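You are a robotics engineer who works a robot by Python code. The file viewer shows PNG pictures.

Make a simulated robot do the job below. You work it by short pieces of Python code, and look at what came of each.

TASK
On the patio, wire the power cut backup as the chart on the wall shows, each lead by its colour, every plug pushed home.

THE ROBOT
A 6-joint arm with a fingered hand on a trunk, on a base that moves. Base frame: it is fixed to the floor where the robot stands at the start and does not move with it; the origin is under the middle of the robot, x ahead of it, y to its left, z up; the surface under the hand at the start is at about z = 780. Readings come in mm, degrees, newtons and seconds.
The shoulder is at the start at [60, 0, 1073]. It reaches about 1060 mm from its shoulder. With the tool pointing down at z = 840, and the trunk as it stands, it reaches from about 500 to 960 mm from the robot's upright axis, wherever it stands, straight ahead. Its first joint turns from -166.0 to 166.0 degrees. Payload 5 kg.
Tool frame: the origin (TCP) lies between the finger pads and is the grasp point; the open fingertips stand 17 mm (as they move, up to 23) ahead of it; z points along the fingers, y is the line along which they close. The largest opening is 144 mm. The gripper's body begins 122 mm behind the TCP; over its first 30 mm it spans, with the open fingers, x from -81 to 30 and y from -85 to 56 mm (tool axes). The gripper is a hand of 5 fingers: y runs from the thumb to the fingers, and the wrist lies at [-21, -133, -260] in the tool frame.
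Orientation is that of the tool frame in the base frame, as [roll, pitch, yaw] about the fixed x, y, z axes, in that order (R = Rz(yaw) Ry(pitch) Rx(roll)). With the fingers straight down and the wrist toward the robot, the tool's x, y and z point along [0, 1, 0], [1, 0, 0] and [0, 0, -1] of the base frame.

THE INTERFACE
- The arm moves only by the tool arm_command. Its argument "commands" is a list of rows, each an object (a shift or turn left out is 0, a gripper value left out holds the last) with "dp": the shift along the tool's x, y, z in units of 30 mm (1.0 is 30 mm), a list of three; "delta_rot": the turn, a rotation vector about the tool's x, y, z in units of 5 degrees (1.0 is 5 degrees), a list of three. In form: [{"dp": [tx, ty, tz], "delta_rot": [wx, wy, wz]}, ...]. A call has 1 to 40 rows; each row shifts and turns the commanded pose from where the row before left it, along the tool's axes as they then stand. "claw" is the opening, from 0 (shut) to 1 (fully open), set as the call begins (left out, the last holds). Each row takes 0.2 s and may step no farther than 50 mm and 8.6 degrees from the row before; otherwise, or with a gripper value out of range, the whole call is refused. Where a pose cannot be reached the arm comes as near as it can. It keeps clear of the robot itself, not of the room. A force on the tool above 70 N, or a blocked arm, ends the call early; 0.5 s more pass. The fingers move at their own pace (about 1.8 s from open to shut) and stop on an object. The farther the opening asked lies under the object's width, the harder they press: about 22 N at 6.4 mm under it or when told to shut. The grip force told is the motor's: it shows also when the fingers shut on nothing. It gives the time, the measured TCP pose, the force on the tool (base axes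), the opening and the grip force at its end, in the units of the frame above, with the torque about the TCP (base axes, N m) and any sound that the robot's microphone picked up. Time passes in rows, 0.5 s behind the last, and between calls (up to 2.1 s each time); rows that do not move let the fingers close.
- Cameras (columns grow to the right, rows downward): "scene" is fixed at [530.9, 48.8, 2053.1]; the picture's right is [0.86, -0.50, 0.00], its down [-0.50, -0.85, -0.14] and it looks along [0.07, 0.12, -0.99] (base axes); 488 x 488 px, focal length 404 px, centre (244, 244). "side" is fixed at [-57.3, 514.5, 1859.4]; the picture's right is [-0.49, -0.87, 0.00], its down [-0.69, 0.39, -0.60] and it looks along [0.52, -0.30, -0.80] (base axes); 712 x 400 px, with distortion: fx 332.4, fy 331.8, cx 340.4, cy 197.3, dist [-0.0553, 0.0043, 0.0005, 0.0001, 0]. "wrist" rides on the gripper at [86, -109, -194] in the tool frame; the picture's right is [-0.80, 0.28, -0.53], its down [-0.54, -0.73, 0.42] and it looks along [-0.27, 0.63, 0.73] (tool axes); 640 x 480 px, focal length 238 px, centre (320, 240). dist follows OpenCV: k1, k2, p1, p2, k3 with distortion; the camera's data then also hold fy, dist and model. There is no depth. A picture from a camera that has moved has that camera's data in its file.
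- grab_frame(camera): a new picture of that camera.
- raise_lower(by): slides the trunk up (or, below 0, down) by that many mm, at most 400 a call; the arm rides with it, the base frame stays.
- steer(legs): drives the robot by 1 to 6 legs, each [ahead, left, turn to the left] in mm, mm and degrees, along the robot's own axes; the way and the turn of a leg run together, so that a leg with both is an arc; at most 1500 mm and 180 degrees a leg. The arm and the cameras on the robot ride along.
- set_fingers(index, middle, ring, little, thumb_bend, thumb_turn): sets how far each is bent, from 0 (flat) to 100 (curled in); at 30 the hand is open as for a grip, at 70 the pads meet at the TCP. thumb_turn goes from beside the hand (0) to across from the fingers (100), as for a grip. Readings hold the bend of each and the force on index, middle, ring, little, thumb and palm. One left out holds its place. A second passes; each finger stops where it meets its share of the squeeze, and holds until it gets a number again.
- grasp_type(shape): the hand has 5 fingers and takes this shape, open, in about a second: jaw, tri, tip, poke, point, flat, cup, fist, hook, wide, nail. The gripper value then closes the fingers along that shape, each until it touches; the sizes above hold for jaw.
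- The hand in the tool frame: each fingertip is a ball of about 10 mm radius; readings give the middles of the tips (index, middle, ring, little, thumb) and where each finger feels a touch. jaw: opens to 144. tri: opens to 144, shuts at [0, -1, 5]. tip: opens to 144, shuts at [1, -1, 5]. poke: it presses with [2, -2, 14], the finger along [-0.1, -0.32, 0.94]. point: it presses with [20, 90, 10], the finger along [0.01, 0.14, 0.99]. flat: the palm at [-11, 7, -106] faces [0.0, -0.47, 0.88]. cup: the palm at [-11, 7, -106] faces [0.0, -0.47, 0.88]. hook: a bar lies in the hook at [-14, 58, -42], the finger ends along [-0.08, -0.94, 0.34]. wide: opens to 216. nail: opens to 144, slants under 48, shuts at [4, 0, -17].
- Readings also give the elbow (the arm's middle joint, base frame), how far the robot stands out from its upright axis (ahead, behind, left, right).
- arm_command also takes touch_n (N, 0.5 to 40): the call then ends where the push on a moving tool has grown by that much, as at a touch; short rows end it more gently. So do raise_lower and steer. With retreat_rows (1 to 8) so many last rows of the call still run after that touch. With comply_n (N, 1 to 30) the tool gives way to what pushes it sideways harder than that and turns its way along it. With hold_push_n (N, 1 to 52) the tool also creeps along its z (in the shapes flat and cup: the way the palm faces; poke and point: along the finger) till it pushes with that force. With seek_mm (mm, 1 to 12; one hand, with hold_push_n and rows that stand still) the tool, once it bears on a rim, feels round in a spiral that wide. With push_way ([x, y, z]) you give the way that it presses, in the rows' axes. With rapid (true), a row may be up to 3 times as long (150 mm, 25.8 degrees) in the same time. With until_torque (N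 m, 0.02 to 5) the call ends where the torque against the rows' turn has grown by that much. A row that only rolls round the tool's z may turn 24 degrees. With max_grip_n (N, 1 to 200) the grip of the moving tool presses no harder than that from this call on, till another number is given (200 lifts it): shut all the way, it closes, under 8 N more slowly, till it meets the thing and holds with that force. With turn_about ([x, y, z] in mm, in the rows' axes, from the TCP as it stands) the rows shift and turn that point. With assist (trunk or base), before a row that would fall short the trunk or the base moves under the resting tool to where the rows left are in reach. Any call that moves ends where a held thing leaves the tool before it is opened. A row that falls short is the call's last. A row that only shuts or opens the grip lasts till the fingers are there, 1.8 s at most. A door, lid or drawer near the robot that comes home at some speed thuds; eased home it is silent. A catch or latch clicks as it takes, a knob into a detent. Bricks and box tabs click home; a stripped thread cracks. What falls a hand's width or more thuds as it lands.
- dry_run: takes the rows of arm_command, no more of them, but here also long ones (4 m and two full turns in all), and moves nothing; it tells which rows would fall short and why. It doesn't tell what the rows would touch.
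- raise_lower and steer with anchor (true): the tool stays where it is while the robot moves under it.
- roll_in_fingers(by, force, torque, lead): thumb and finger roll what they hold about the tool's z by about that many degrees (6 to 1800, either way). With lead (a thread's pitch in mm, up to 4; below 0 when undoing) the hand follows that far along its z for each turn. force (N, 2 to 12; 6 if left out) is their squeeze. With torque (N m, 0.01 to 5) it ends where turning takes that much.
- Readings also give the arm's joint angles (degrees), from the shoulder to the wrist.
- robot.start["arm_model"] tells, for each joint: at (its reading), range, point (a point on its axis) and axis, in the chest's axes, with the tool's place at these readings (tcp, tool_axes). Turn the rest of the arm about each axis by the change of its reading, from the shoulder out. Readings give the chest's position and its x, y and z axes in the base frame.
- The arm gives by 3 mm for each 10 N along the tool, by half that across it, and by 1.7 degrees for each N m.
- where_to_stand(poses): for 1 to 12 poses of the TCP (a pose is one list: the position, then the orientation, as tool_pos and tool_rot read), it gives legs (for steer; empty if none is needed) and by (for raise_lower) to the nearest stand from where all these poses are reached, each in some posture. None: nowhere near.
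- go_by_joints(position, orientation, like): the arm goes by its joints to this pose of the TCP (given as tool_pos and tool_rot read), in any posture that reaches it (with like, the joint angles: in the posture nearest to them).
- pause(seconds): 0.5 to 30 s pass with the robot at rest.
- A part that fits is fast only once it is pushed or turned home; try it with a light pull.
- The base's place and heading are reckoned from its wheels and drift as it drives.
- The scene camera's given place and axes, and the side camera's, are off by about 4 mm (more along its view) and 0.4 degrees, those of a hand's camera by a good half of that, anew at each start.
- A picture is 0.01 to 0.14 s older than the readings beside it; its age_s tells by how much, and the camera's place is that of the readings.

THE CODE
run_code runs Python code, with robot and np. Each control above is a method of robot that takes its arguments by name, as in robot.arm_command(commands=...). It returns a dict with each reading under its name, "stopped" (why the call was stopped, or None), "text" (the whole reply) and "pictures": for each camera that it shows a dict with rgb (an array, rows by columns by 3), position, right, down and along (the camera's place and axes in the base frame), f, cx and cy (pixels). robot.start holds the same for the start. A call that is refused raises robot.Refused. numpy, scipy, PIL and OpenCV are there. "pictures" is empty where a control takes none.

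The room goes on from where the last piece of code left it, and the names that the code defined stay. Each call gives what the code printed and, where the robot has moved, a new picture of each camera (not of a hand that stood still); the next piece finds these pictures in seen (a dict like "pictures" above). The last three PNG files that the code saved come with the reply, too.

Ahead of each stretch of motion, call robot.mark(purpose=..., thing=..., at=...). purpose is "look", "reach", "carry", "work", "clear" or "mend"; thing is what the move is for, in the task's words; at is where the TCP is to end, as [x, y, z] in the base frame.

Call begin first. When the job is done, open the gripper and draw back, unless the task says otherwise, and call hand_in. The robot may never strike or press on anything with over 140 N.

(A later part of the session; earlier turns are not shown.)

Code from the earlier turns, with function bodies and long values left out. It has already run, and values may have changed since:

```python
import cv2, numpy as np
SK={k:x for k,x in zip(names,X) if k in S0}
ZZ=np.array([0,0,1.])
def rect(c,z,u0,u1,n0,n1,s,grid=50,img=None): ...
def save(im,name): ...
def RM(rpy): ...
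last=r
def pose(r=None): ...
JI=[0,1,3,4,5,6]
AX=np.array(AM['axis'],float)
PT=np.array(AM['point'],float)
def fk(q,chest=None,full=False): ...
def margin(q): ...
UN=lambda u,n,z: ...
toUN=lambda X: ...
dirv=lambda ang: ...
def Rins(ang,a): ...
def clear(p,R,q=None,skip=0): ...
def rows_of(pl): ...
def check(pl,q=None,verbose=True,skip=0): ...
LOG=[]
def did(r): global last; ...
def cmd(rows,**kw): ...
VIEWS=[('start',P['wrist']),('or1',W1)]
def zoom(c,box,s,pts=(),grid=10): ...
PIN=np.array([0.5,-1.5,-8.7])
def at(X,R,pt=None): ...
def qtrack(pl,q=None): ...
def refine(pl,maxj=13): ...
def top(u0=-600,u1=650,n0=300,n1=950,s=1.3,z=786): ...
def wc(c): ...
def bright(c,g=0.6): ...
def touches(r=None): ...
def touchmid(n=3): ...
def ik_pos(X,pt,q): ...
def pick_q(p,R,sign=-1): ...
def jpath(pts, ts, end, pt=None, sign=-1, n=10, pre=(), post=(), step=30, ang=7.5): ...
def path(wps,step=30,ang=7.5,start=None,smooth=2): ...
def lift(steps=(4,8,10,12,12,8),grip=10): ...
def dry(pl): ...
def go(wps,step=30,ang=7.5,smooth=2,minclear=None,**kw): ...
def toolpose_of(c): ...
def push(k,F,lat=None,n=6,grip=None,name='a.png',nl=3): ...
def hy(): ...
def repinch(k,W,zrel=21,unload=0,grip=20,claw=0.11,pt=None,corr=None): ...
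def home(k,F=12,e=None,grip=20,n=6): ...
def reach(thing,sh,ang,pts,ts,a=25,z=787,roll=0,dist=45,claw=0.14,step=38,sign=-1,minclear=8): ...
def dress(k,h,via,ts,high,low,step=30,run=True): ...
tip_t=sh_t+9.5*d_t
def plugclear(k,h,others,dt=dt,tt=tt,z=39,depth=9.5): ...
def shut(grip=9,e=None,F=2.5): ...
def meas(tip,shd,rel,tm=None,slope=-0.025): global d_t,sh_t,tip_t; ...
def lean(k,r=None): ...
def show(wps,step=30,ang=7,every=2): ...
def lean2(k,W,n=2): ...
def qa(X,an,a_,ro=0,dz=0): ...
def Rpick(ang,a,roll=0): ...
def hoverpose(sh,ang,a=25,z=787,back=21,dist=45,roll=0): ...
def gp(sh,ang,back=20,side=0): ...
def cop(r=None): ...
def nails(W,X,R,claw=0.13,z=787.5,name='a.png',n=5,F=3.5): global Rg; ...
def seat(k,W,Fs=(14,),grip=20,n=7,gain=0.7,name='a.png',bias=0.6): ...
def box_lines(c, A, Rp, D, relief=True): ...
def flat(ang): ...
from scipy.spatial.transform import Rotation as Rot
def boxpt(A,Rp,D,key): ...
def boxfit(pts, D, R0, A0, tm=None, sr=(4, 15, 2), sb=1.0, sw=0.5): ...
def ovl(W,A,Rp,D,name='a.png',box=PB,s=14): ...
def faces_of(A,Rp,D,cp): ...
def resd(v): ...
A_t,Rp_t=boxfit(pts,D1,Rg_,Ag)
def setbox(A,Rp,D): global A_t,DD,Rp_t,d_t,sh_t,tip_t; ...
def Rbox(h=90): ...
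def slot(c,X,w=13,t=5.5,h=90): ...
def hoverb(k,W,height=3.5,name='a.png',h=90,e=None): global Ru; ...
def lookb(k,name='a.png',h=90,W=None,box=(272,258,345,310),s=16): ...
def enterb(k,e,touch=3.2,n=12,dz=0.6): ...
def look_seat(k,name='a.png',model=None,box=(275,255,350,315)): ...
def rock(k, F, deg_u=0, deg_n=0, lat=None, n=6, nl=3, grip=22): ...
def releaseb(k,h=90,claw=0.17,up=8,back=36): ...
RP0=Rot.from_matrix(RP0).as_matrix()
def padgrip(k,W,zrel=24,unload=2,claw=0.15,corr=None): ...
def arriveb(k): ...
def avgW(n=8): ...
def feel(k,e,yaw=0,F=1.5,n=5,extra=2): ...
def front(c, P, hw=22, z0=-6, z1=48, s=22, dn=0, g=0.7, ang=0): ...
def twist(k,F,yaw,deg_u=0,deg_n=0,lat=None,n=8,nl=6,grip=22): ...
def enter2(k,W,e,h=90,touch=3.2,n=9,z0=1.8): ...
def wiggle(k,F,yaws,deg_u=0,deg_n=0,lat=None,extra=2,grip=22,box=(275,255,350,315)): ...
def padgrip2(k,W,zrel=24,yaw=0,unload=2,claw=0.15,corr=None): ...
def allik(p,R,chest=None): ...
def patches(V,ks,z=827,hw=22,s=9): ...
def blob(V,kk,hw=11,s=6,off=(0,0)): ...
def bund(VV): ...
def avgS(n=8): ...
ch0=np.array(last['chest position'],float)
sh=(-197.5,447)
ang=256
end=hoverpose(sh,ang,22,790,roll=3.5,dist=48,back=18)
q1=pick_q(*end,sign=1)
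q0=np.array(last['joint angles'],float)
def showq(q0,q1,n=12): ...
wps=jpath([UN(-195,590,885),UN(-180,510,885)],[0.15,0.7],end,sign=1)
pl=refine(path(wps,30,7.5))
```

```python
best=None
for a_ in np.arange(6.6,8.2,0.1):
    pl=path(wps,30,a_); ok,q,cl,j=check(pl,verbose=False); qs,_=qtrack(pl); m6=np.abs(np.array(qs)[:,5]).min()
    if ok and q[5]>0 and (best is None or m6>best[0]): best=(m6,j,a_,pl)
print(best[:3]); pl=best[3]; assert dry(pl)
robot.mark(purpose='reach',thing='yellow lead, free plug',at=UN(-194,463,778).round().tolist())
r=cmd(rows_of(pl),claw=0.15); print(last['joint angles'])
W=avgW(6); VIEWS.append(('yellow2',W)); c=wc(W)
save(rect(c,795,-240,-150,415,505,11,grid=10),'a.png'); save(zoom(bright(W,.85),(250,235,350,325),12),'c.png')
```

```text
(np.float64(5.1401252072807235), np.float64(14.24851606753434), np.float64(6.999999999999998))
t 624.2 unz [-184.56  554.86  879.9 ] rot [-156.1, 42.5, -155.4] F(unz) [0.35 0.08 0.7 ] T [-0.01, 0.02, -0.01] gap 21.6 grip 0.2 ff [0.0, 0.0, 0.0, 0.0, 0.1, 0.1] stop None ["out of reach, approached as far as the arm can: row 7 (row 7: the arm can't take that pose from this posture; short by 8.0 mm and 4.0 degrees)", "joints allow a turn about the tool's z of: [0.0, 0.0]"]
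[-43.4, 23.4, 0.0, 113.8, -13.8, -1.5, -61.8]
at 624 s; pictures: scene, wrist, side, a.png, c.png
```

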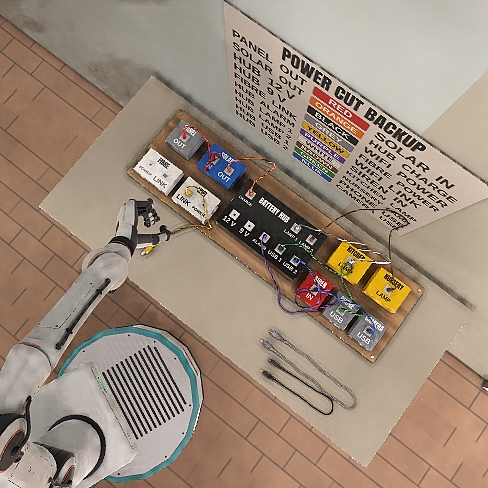

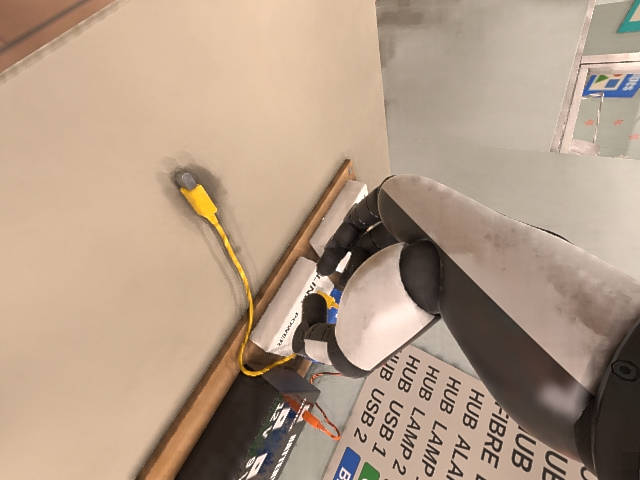

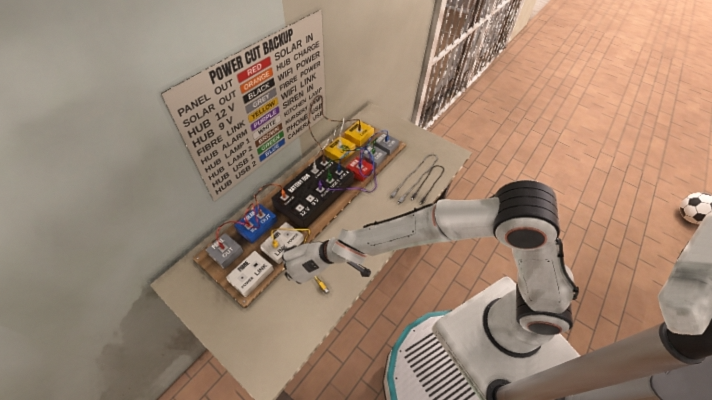

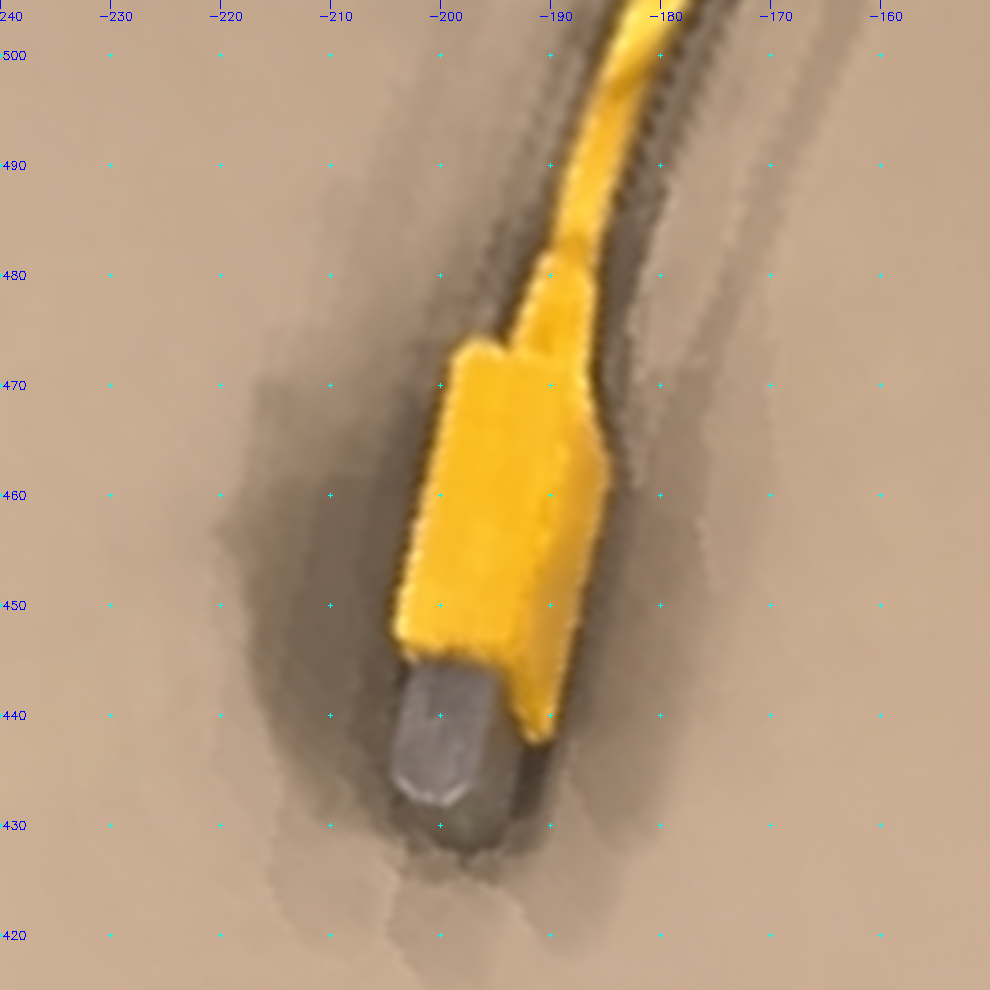

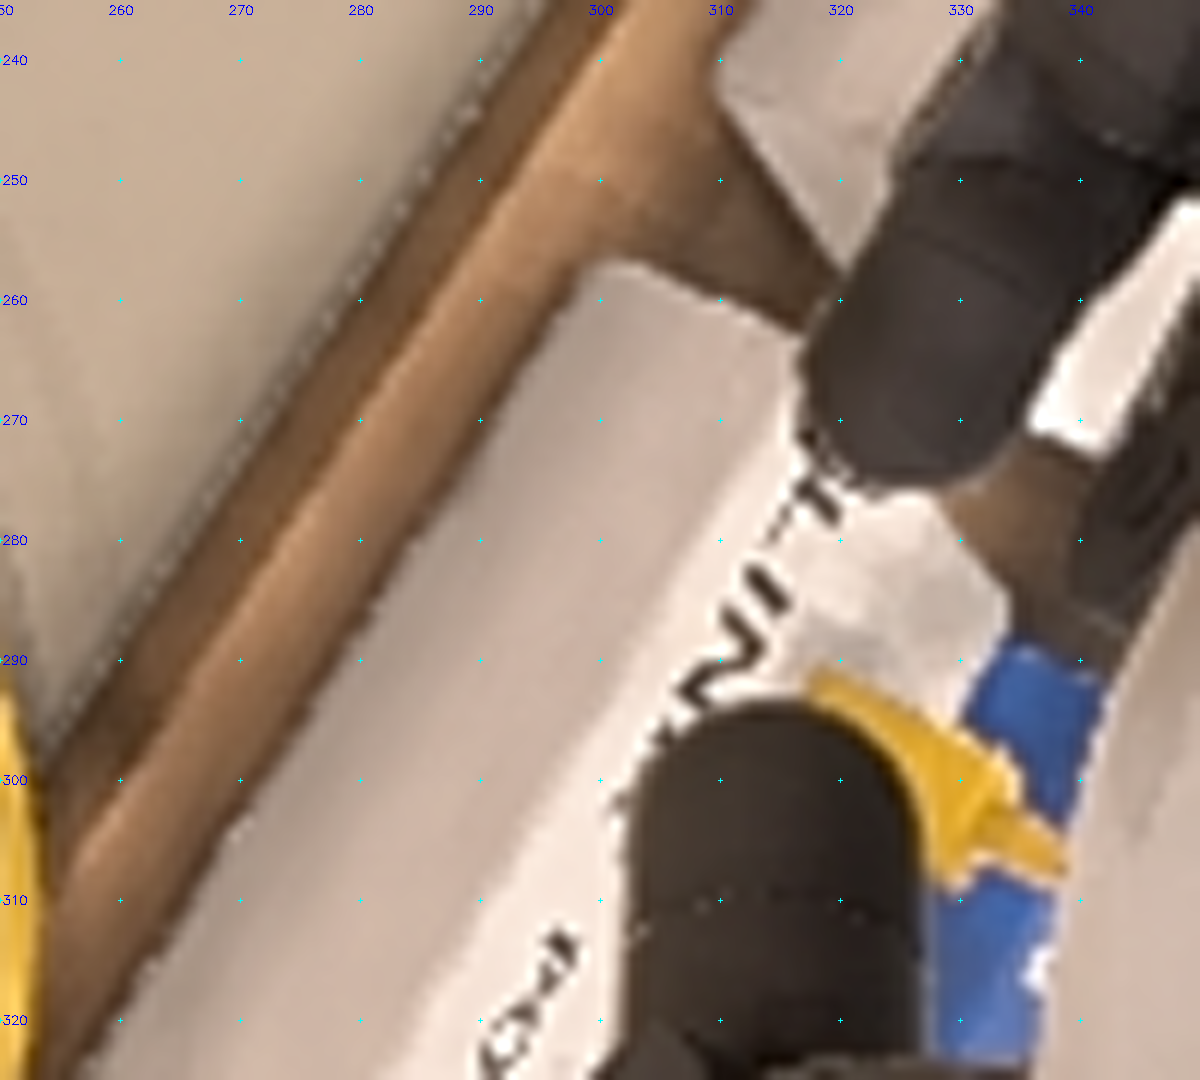

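```python
print(last['t'],last['joint angles'],toUN(pose()[0]))
sh=(-198.4,446.0); ang=259.5
end=hoverpose(sh,ang,22,790,roll=3.5,dist=48,back=18)
q1=pick_q(*end,sign=1); q0=np.array(last['joint angles'],float); print(q1.round())
showq(q0,q1,10)
```

```text
624.2 [-43.4, 23.4, 0.0, 113.8, -13.8, -1.5, -61.8] [-184.56  554.86  879.9 ]
[ -24.   46.    0.   85.   24.   83. -120.]
[-187.  549.  884.] fingers 60 -42 x [ 0.04 -0.74 -0.67] cam [-153.  344.  984.] [-43.  23. 114. -14.  -2. -62.] (82.0, 9)
[-158.  545.  862.] fingers 50 -47 x [-0.   -0.81 -0.59] cam [-142.  350.  984.] [-41.  26. 111. -10.   7. -68.] (63.0, 11)
[-135.  535.  842.] fingers 41 -51 x [-0.05 -0.87 -0.49] cam [-133.  355.  987.] [-40.  28. 108.  -6.  15. -73.] (49.3, 11)
[-119.  521.  825.] fingers 31 -56 x [-0.1  -0.92 -0.38] cam [-125.  361.  990.] [-38.  30. 105.  -2.  24. -79.] (33.7, 0)
[-112.  505.  811.] fingers 19 -60 x [-0.14 -0.96 -0.26] cam [-117.  366.  995.] [-36.  32. 102.   1.  32. -85.] (20.8, 0)
[-111.  489.  802.] fingers 6 -65 x [-0.18 -0.97 -0.14] cam [-110.  373. 1001.] [-34.  35.  99.   5.  41. -91.] (12.6, 0)
[-117.  475.  798.] fingers -10 -69 x [-0.21 -0.98 -0.01] cam [-102.  382. 1008.] [-32.  37.  96.   9.  49. -97.] (9.7, 0)
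[-127.  464.  799.] fingers -32 -72 x [-0.22 -0.97  0.11] cam [ -93.  391. 1015.] [ -30.   39.   93.   13.   57. -102.] (12.5, 0)
[-141.  456.  806.] fingers -59 -73 x [-0.21 -0.95  0.21] cam [ -82.  402. 1022.] [ -28.   41.   91.   17.   66. -108.] (21.2, 11)
[-156.  454.  819.] fingers -87 -72 x [-0.19 -0.93  0.3 ] cam [ -70.  414. 1029.] [ -26.   44.   88.   20.   74. -114.] (36.2, 11)
[-171.  457.  837.] fingers -109 -68 x [-0.15 -0.92  0.37] cam [ -55.  426. 1034.] [ -24.   46.   85.   24.   83. -120.] (54.9, 1)
at 624 s; pictures: none, as the robot has not moved
```

```python
f=0.33; q=q0.copy(); q[4:]=q0[4:]+(q1[4:]-q0[4:])*f
qm,ok=ik_pos(UN(-180,515,878),PIN,q); print(ok,qm.round()); showq(q0,qm,4)
pm,Rm=fk(qm); rpy=Rot.from_matrix(Rm).as_euler('xyz',degrees=True); print(np.abs(RM(rpy)-Rm).max())
robot.mark(purpose='reach',thing='yellow lead, free plug',at=UN(-194,463,778).round().tolist())
try:
    r=did(robot.go_by_joints(position=pm.tolist(),orientation=rpy.tolist(),like=qm.tolist())); print(last['joint angles'])
except robot.Refused as e: print('refused',e)
if last['joint angles'][5]>10:
    wps=jpath([],[],end,sign=1); r=go(wps,step=30,ang=7.5,claw=0.15,minclear=20); print(last['joint angles'])
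    W=avgW(6); VIEWS.append(('yellow2',W)); c=wc(W)
    save(rect(c,795,-240,-150,415,505,11,grid=10),'a.png'); save(zoom(bright(W,.85),(250,235,350,325),12),'c.png')
```

```text
True [-43.  25.   0. 105.  -1.  26. -81.]
[-187.  549.  884.] fingers 60 -42 x [ 0.04 -0.74 -0.67] cam [-153.  344.  984.] [-43.  23. 114. -14.  -2. -62.] (82.0, 9)
[-179.  545.  881.] fingers 55 -45 x [ 0.02 -0.78 -0.62] cam [-155.  346.  995.] [-43.  24. 112. -11.   5. -67.] (79.9, 9)
[-175.  537.  879.] fingers 50 -48 x [ 0.   -0.83 -0.56] cam [-158.  347. 1007.] [-43.  24. 109.  -8.  12. -71.] (80.1, 11)
[-175.  527.  877.] fingers 45 -52 x [-0.02 -0.87 -0.49] cam [-161.  347. 1021.] [-43.  25. 107.  -4.  19. -76.] (81.9, 11)
[-180.  515.  878.] fingers 40 -56 x [-0.03 -0.91 -0.42] cam [-165.  347. 1036.] [-43.  25. 105.  -1.  26. -81.] (87.5, 0)
1.0840840088954806e-06
t 625.7 unz [-178.86  519.13  869.9 ] rot [-155.2, 24.8, -160.2] F(unz) [ 0.04 -1.52  0.4 ] T [-0.03, 0.02, 0.02] gap 21.6 grip 0.0 ff [0.0, 0.0, 0.0, 0.0, 0.1, 0.0] stop None []
[-42.9, 25.1, 0.0, 104.9, -1.7, 26.1, -80.3]
rows 10 ik True margin 42 jump 8 |j6|min 26 clear (54.9, 1) end [ -24.   46.   85.   24.   83. -120.]
t 628.2 unz [-172.4   456.84  829.3 ] rot [176.1, -21.8, -167.5] F(unz) [-0.39  0.37 -1.1 ] T [0.0, 0.02, 0.0] gap 21.6 grip 0.0 ff [0.0, 0.1, 0.0, 0.1, 0.0, 0.0] stop None ["joints allow a turn about the tool's z of: [210.0, -40.0]"]
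[-24.0, 46.0, 0.0, 84.7, 24.5, 82.6, -120.0]
at 628 s; pictures: scene, wrist, side, a.png, c.png
```

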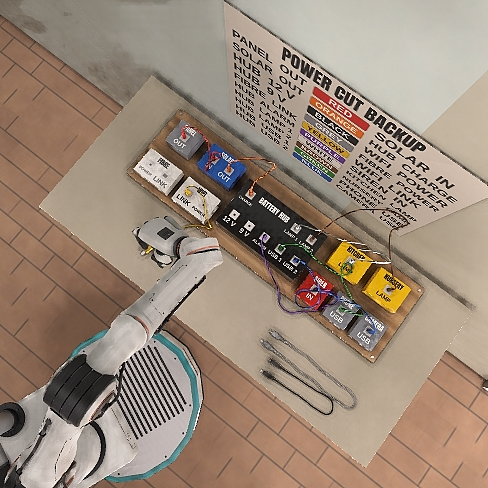

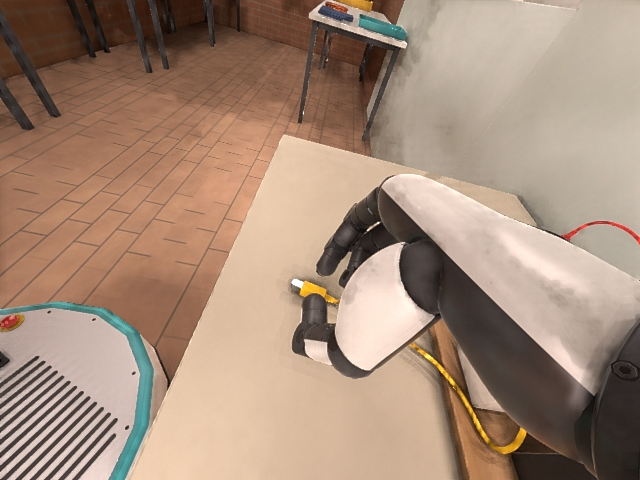

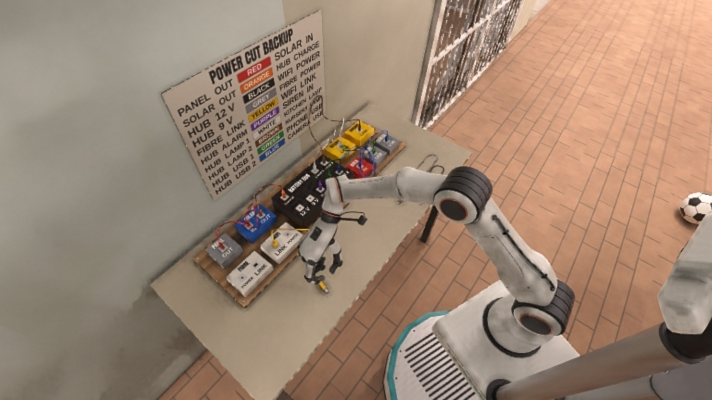

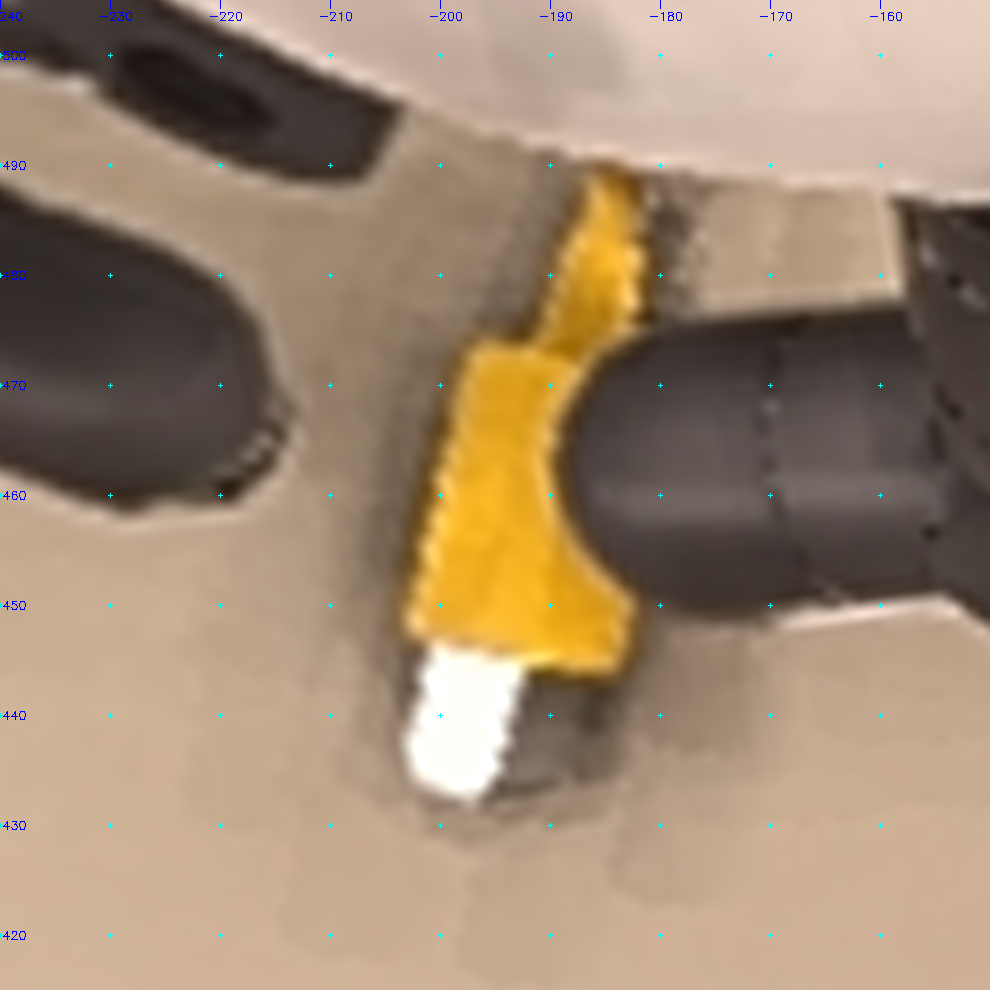

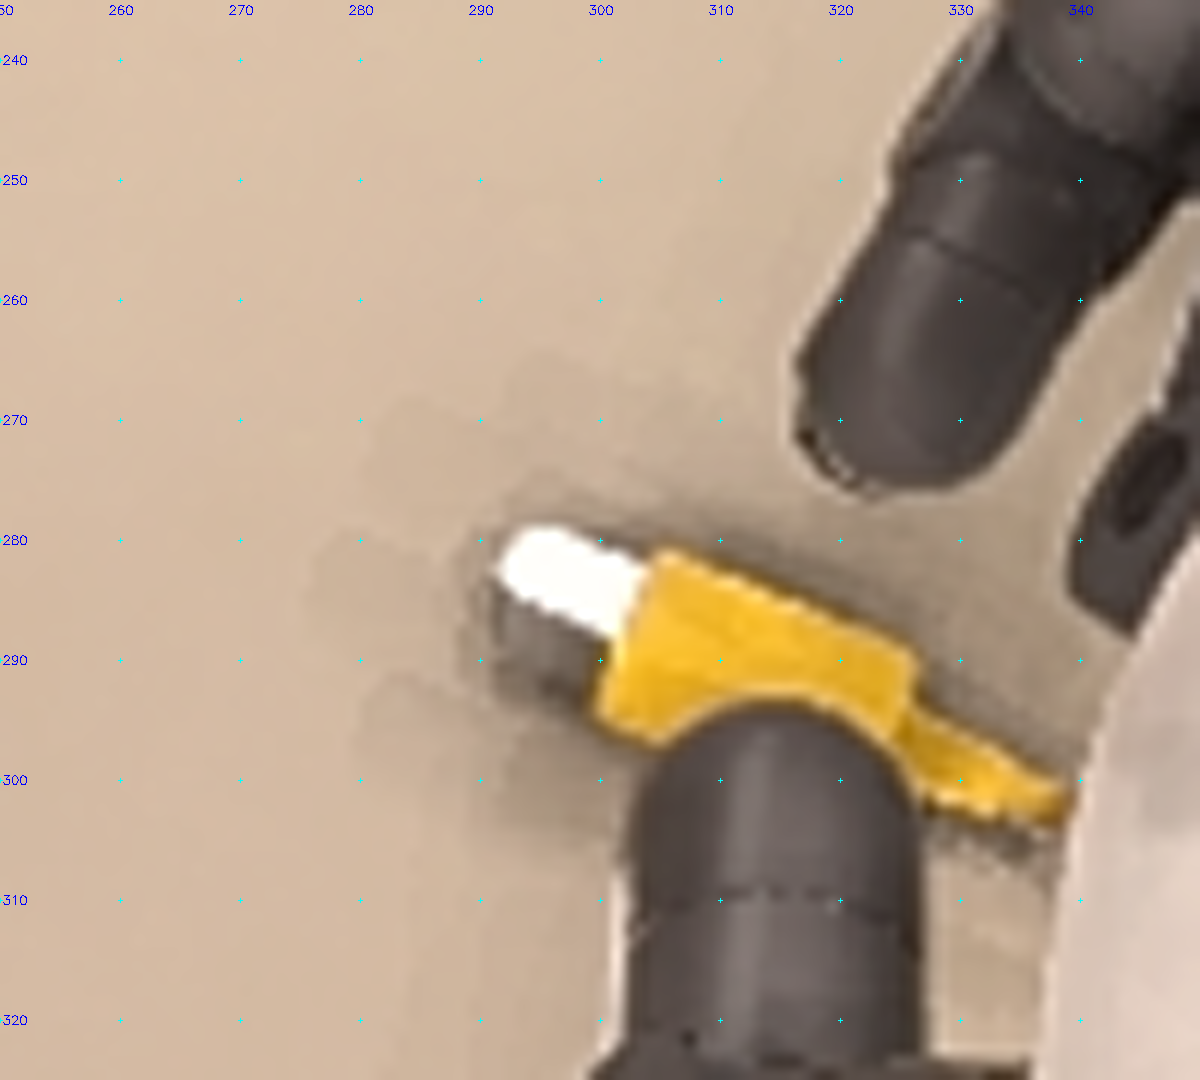

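```python
sh=(-197.5,445.8); ang=258.7
W=nails(W,gp(sh,ang,19.5,0),Rpick(ang,22,3.0),claw=0.15,F=2.5,z=787.5)
```

```text
rows 7 ik True margin 52 jump 1 |j6|min 78 clear (5.3, 1) end [ -26.   52.   82.   28.   78. -119.]
t 629.8 unz [-195.92  462.1   778.9 ] rot [176.7, -22.1, -168.1] F(unz) [-0.26 -0.11  0.3 ] T [-0.02, 0.0, 0.01] gap 21.6 grip 0.0 ff [0.1, 0.0, 0.0, 0.0, 0.0, 0.1] stop None ["joints allow a turn about the tool's z of: [60.0, -50.0]"]
t 631.1 unz [-196.45  460.48  776.2 ] rot [176.7, -22.0, -168.1] F(unz) [0.04 0.63 1.8 ] T [-0.07, -0.05, 0.02] gap 21.6 grip 0.0 ff [0.0, 0.0, 0.1, 0.0, 1.6, 0.0] stop None ['mean force: [-0.25, 0.19, -0.08]', 'touch: [-, -, -, -, [-2.6, -24.5, -7.2]]', "joints allow a turn about the tool's z of: [60.0, -50.0]"]
pin [-193.63  462.8   783.56] cop (array([-18., -43., -10.]), array([-150.,  472.,  776.]))
at 631 s; pictures: scene, wrist, side, a.png
```

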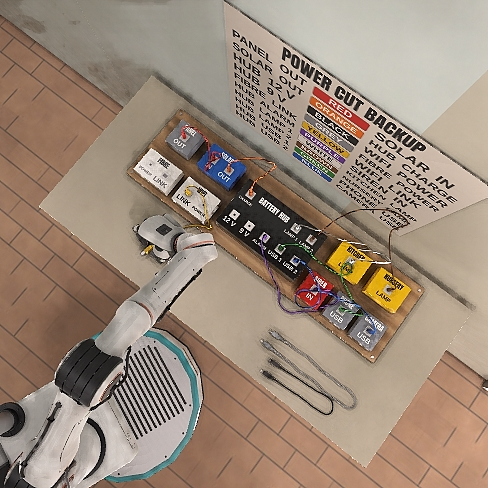

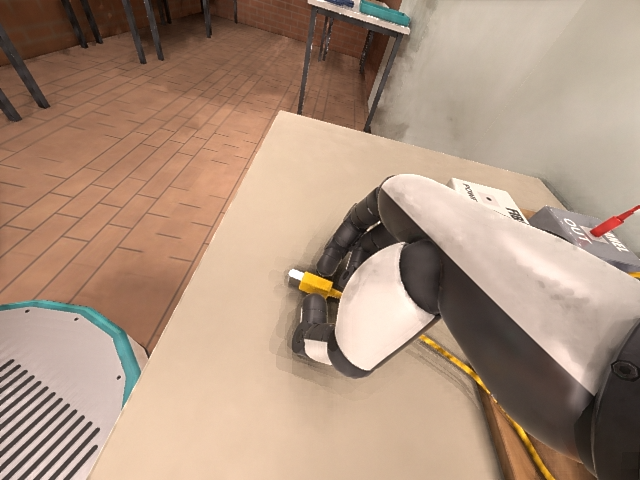

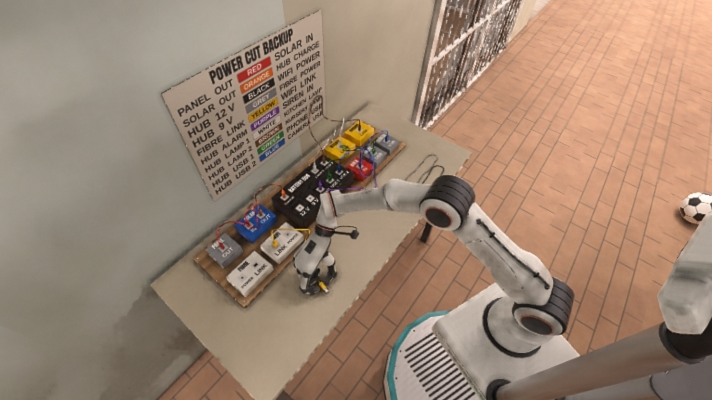

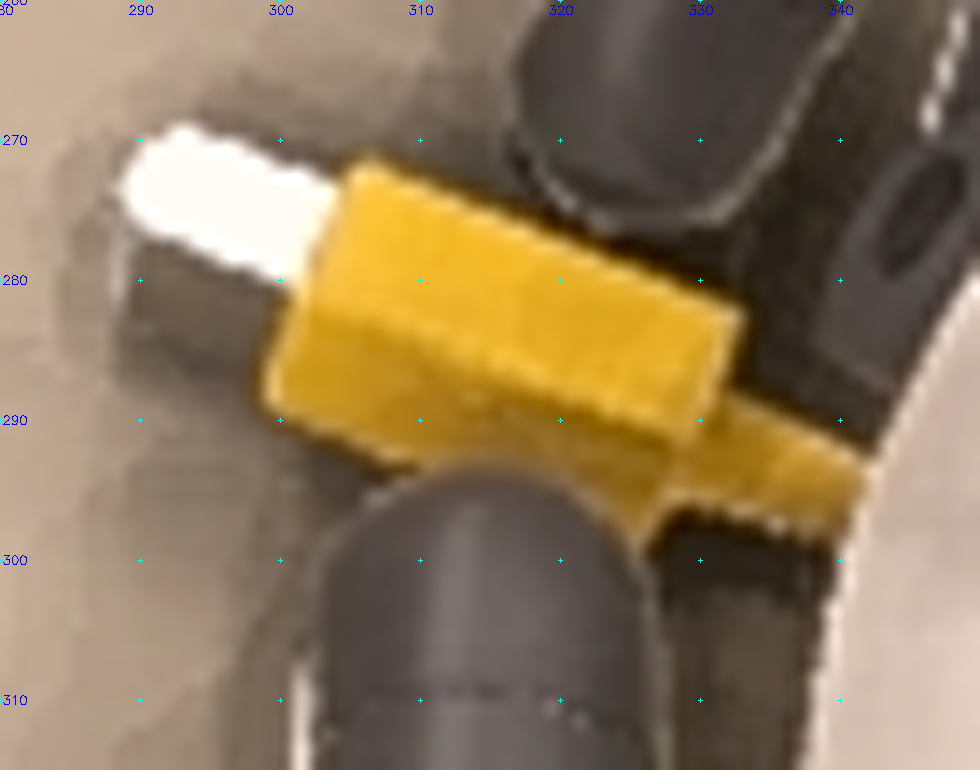

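```python
W=shut(11,-1.5*dirv(ang),2.0)
t=touches()
if t and t[0] and t[4] and last['finger_gap']>3:
    robot.mark(purpose='carry',thing='yellow plug to FIBRE LINK',at=(SK['FLINK']+55*ZZ).round().tolist())
    W=lift(steps=(4,8,12,16,18,14,8),grip=12)
    Wa=avgW(8); save(zoom(bright(Wa,.85),(278,260,348,308),20),'a.png')
```

```text
t 633.9 unz [-196.77  462.65  774.5 ] rot [176.7, -21.9, -167.9] F(unz) [-0.5   0.09  1.9 ] T [-0.03, -0.01, -0.01] gap 8.5 grip 11.0 ff [9.1, 0.0, 0.1, 0.1, 10.1, 0.1] stop None ['mean force: [-0.11, 0.57, 2.09]', 'touch: [[4.5, 4.6, -16.1], -, -, -, [1.6, -7.7, -15.0]]', "joints allow a turn about the tool's z of: [60.0, -50.0]"]
pin [-194.35  465.02  782.67]
t 635.7 unz [-195.61  464.77  854.5 ] rot [177.0, -22.2, -168.2] F(unz) [0.56 0.32 0.4 ] T [0.01, -0.02, 0.0] gap 8.1 grip 11.7 ff [8.8, 0.0, 0.0, 0.0, 8.7, 0.1] stop None ['touch: [[3.3, 5.4, -17.0], -, -, -, [1.8, -7.2, -17.3]]', "joints allow a turn about the tool's z of: [190.0, -50.0]"]
at 636 s; pictures: scene, wrist, side, b.png, a.png
```

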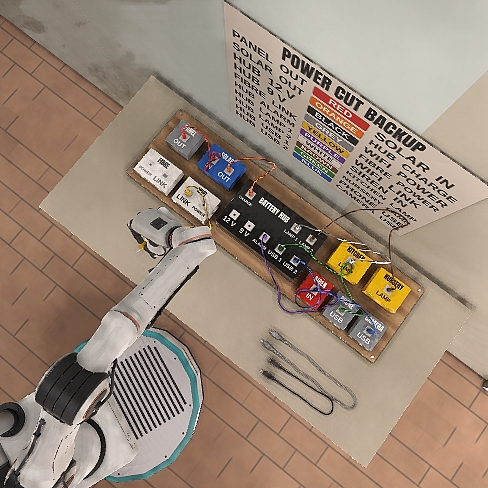

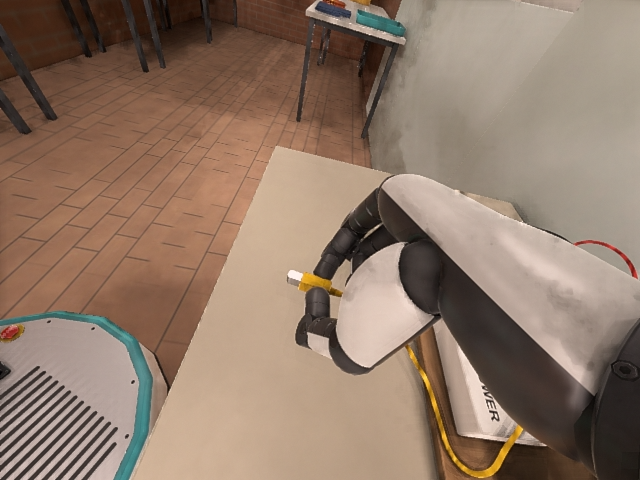

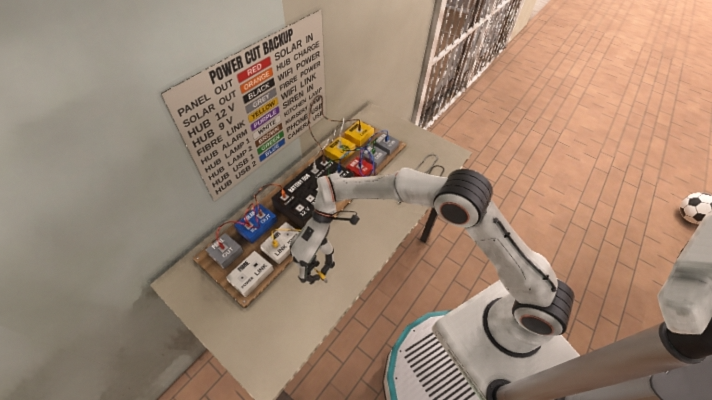

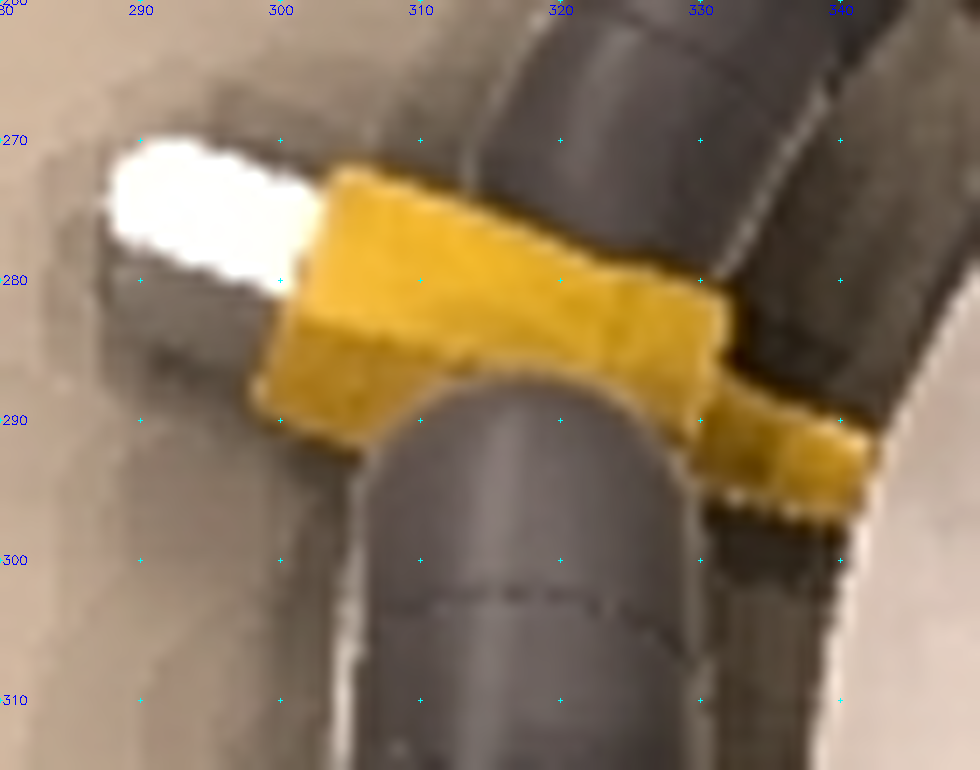

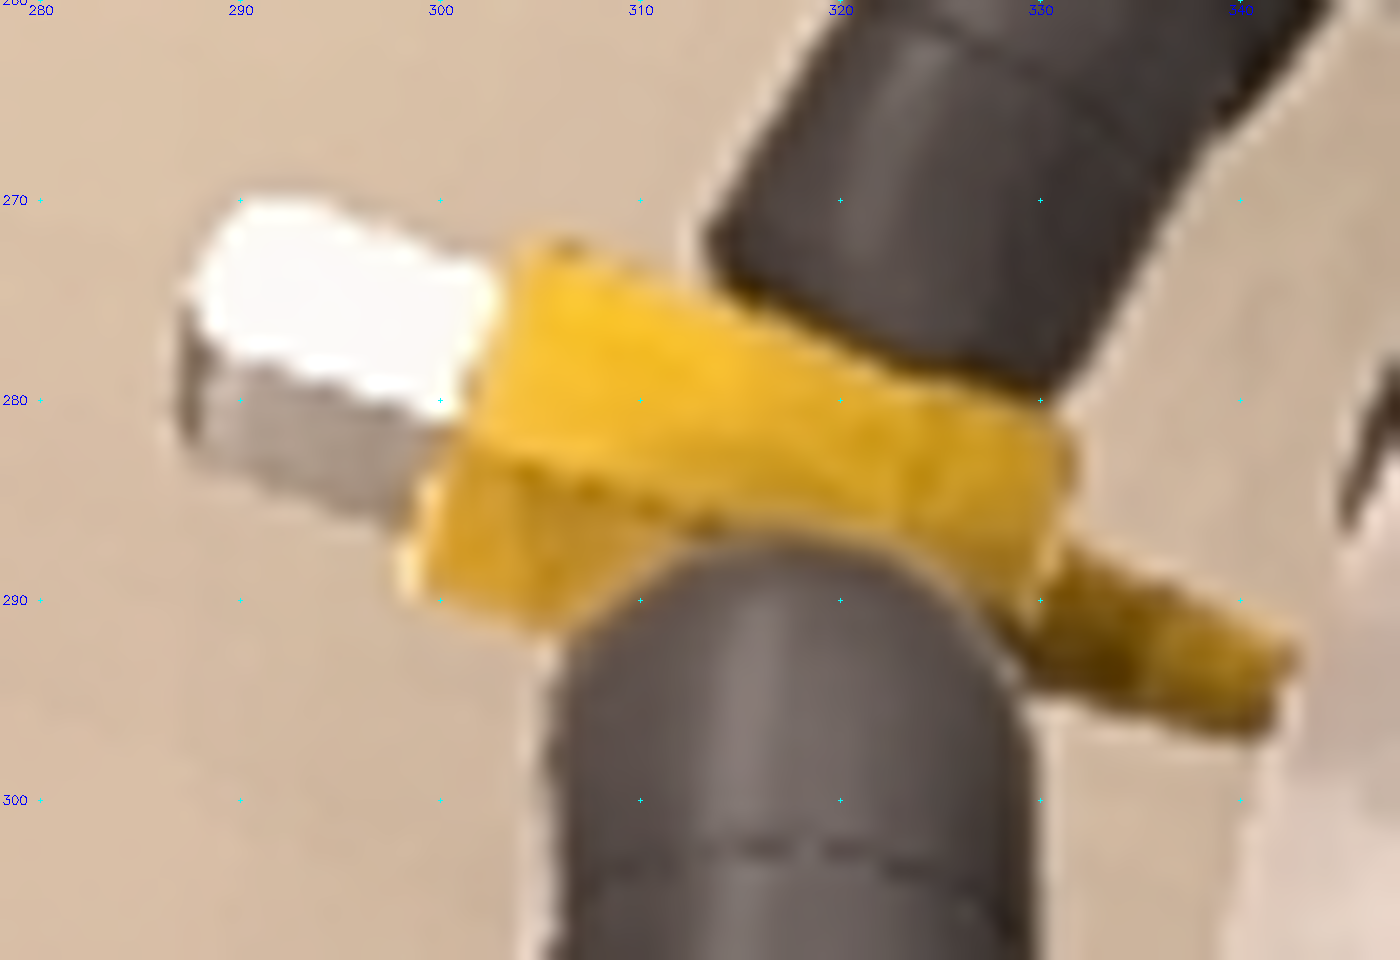

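```python
k='FLINK'; RJe=dict(L=27.3,W=12.0,T=15.3,l=10.8,w=8.2,t=11.7)
pts=[(('tip',-1,1),(291.8,269.6)),(('tip',1,1),(289.0,277.2)),(('tip',1,-1),(287.8,283.0)),(('front',-1,1),(305.0,271.5)),(('front',1,1),(301.0,282.0)),(('front',1,-1),(298.0,289.8)),(('rear',-1,1),(332.2,281.3)),(('rel',0,0),(341.8,294.7))]
setbox(*boxfit(pts,RJe,RP0,A_t,tm=touchmid(2),sr=(3,4,2),sb=6.0),RJe); ovl(Wa,A_t,Rp_t,RJe,box=(278,260,348,308),s=20)
Ri=Rbox(0); z=toUN(Ri[:,2]); print('fingers',np.degrees(np.arctan2(z[1],z[0])),np.degrees(np.arcsin(z[2])))
ch=np.array(last['chest position'],float)+UN(-70,90,0); p,R=at(SK[k]-10.8*ZZ,Ri,tip_t); print([(q[JI].round().tolist(),round(margin(q))) for q in allik(p,R,ch)],clear(p,R))
robot.mark(purpose='carry',thing='yellow plug to FIBRE LINK',at=at(SK[k]+35*ZZ,Ri,tip_t)[0].round().tolist())
d=UN(-70,90,0); hdg=np.radians(0.1)
r=did(robot.steer(legs=[[float(d[0]*np.cos(hdg)+d[1]*np.sin(hdg)),float(-d[0]*np.sin(hdg)+d[1]*np.cos(hdg)),0]]))
print([l for l in r['text'].split('\n') if l.startswith('robot x')]); save(top(-550,100,330,900,2),'c.png')
```

```text
A [20.2  -1.97 -8.31] d [ 0.93 -0.02  0.36] pitch 21.3 w [-0.01 -1.   -0.03] drot [-1.58 -1.63  1.44] sig [0.36 0.48 0.85 1.44 1.21 0.81] grip in plug [-19.15  -0.25   1.19] 
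res [ 1.61  0.51  1.03 -0.08  0.33  0.72 -1.23 -1.03 -1.34  0.1  -0.14 -0.05  1.08 -0.57 -1.22  0.15 -0.49  0.2  -0.53 -0.41  0.72]
fingers 1.9631557771017858 -21.276886766794345
[([-63.0, 67.0, 60.0, 133.0, -97.0, -99.0], 31), ([-63.0, 67.0, 60.0, -106.0, 97.0, 21.0], 51)] (7.5, 1)
t 637.1 unz [-264.1  555.9  853.9] rot [177.0, -22.4, -168.4] F(unz) [-0.56 -0.32 -0.1 ] T [0.02, 0.0, -0.03] gap 8.1 grip 12.4 ff [8.7, 0.0, 0.0, 0.0, 8.7, 0.0] stop None ['touch: [[3.5, 4.0, -16.7], -, -, -, [2.3, -6.1, -17.4]]']
['robot x, y, heading: [-59.9, 50.5, 0.1]']
at 637 s; pictures: scene, wrist, side, a.png, c.png
```

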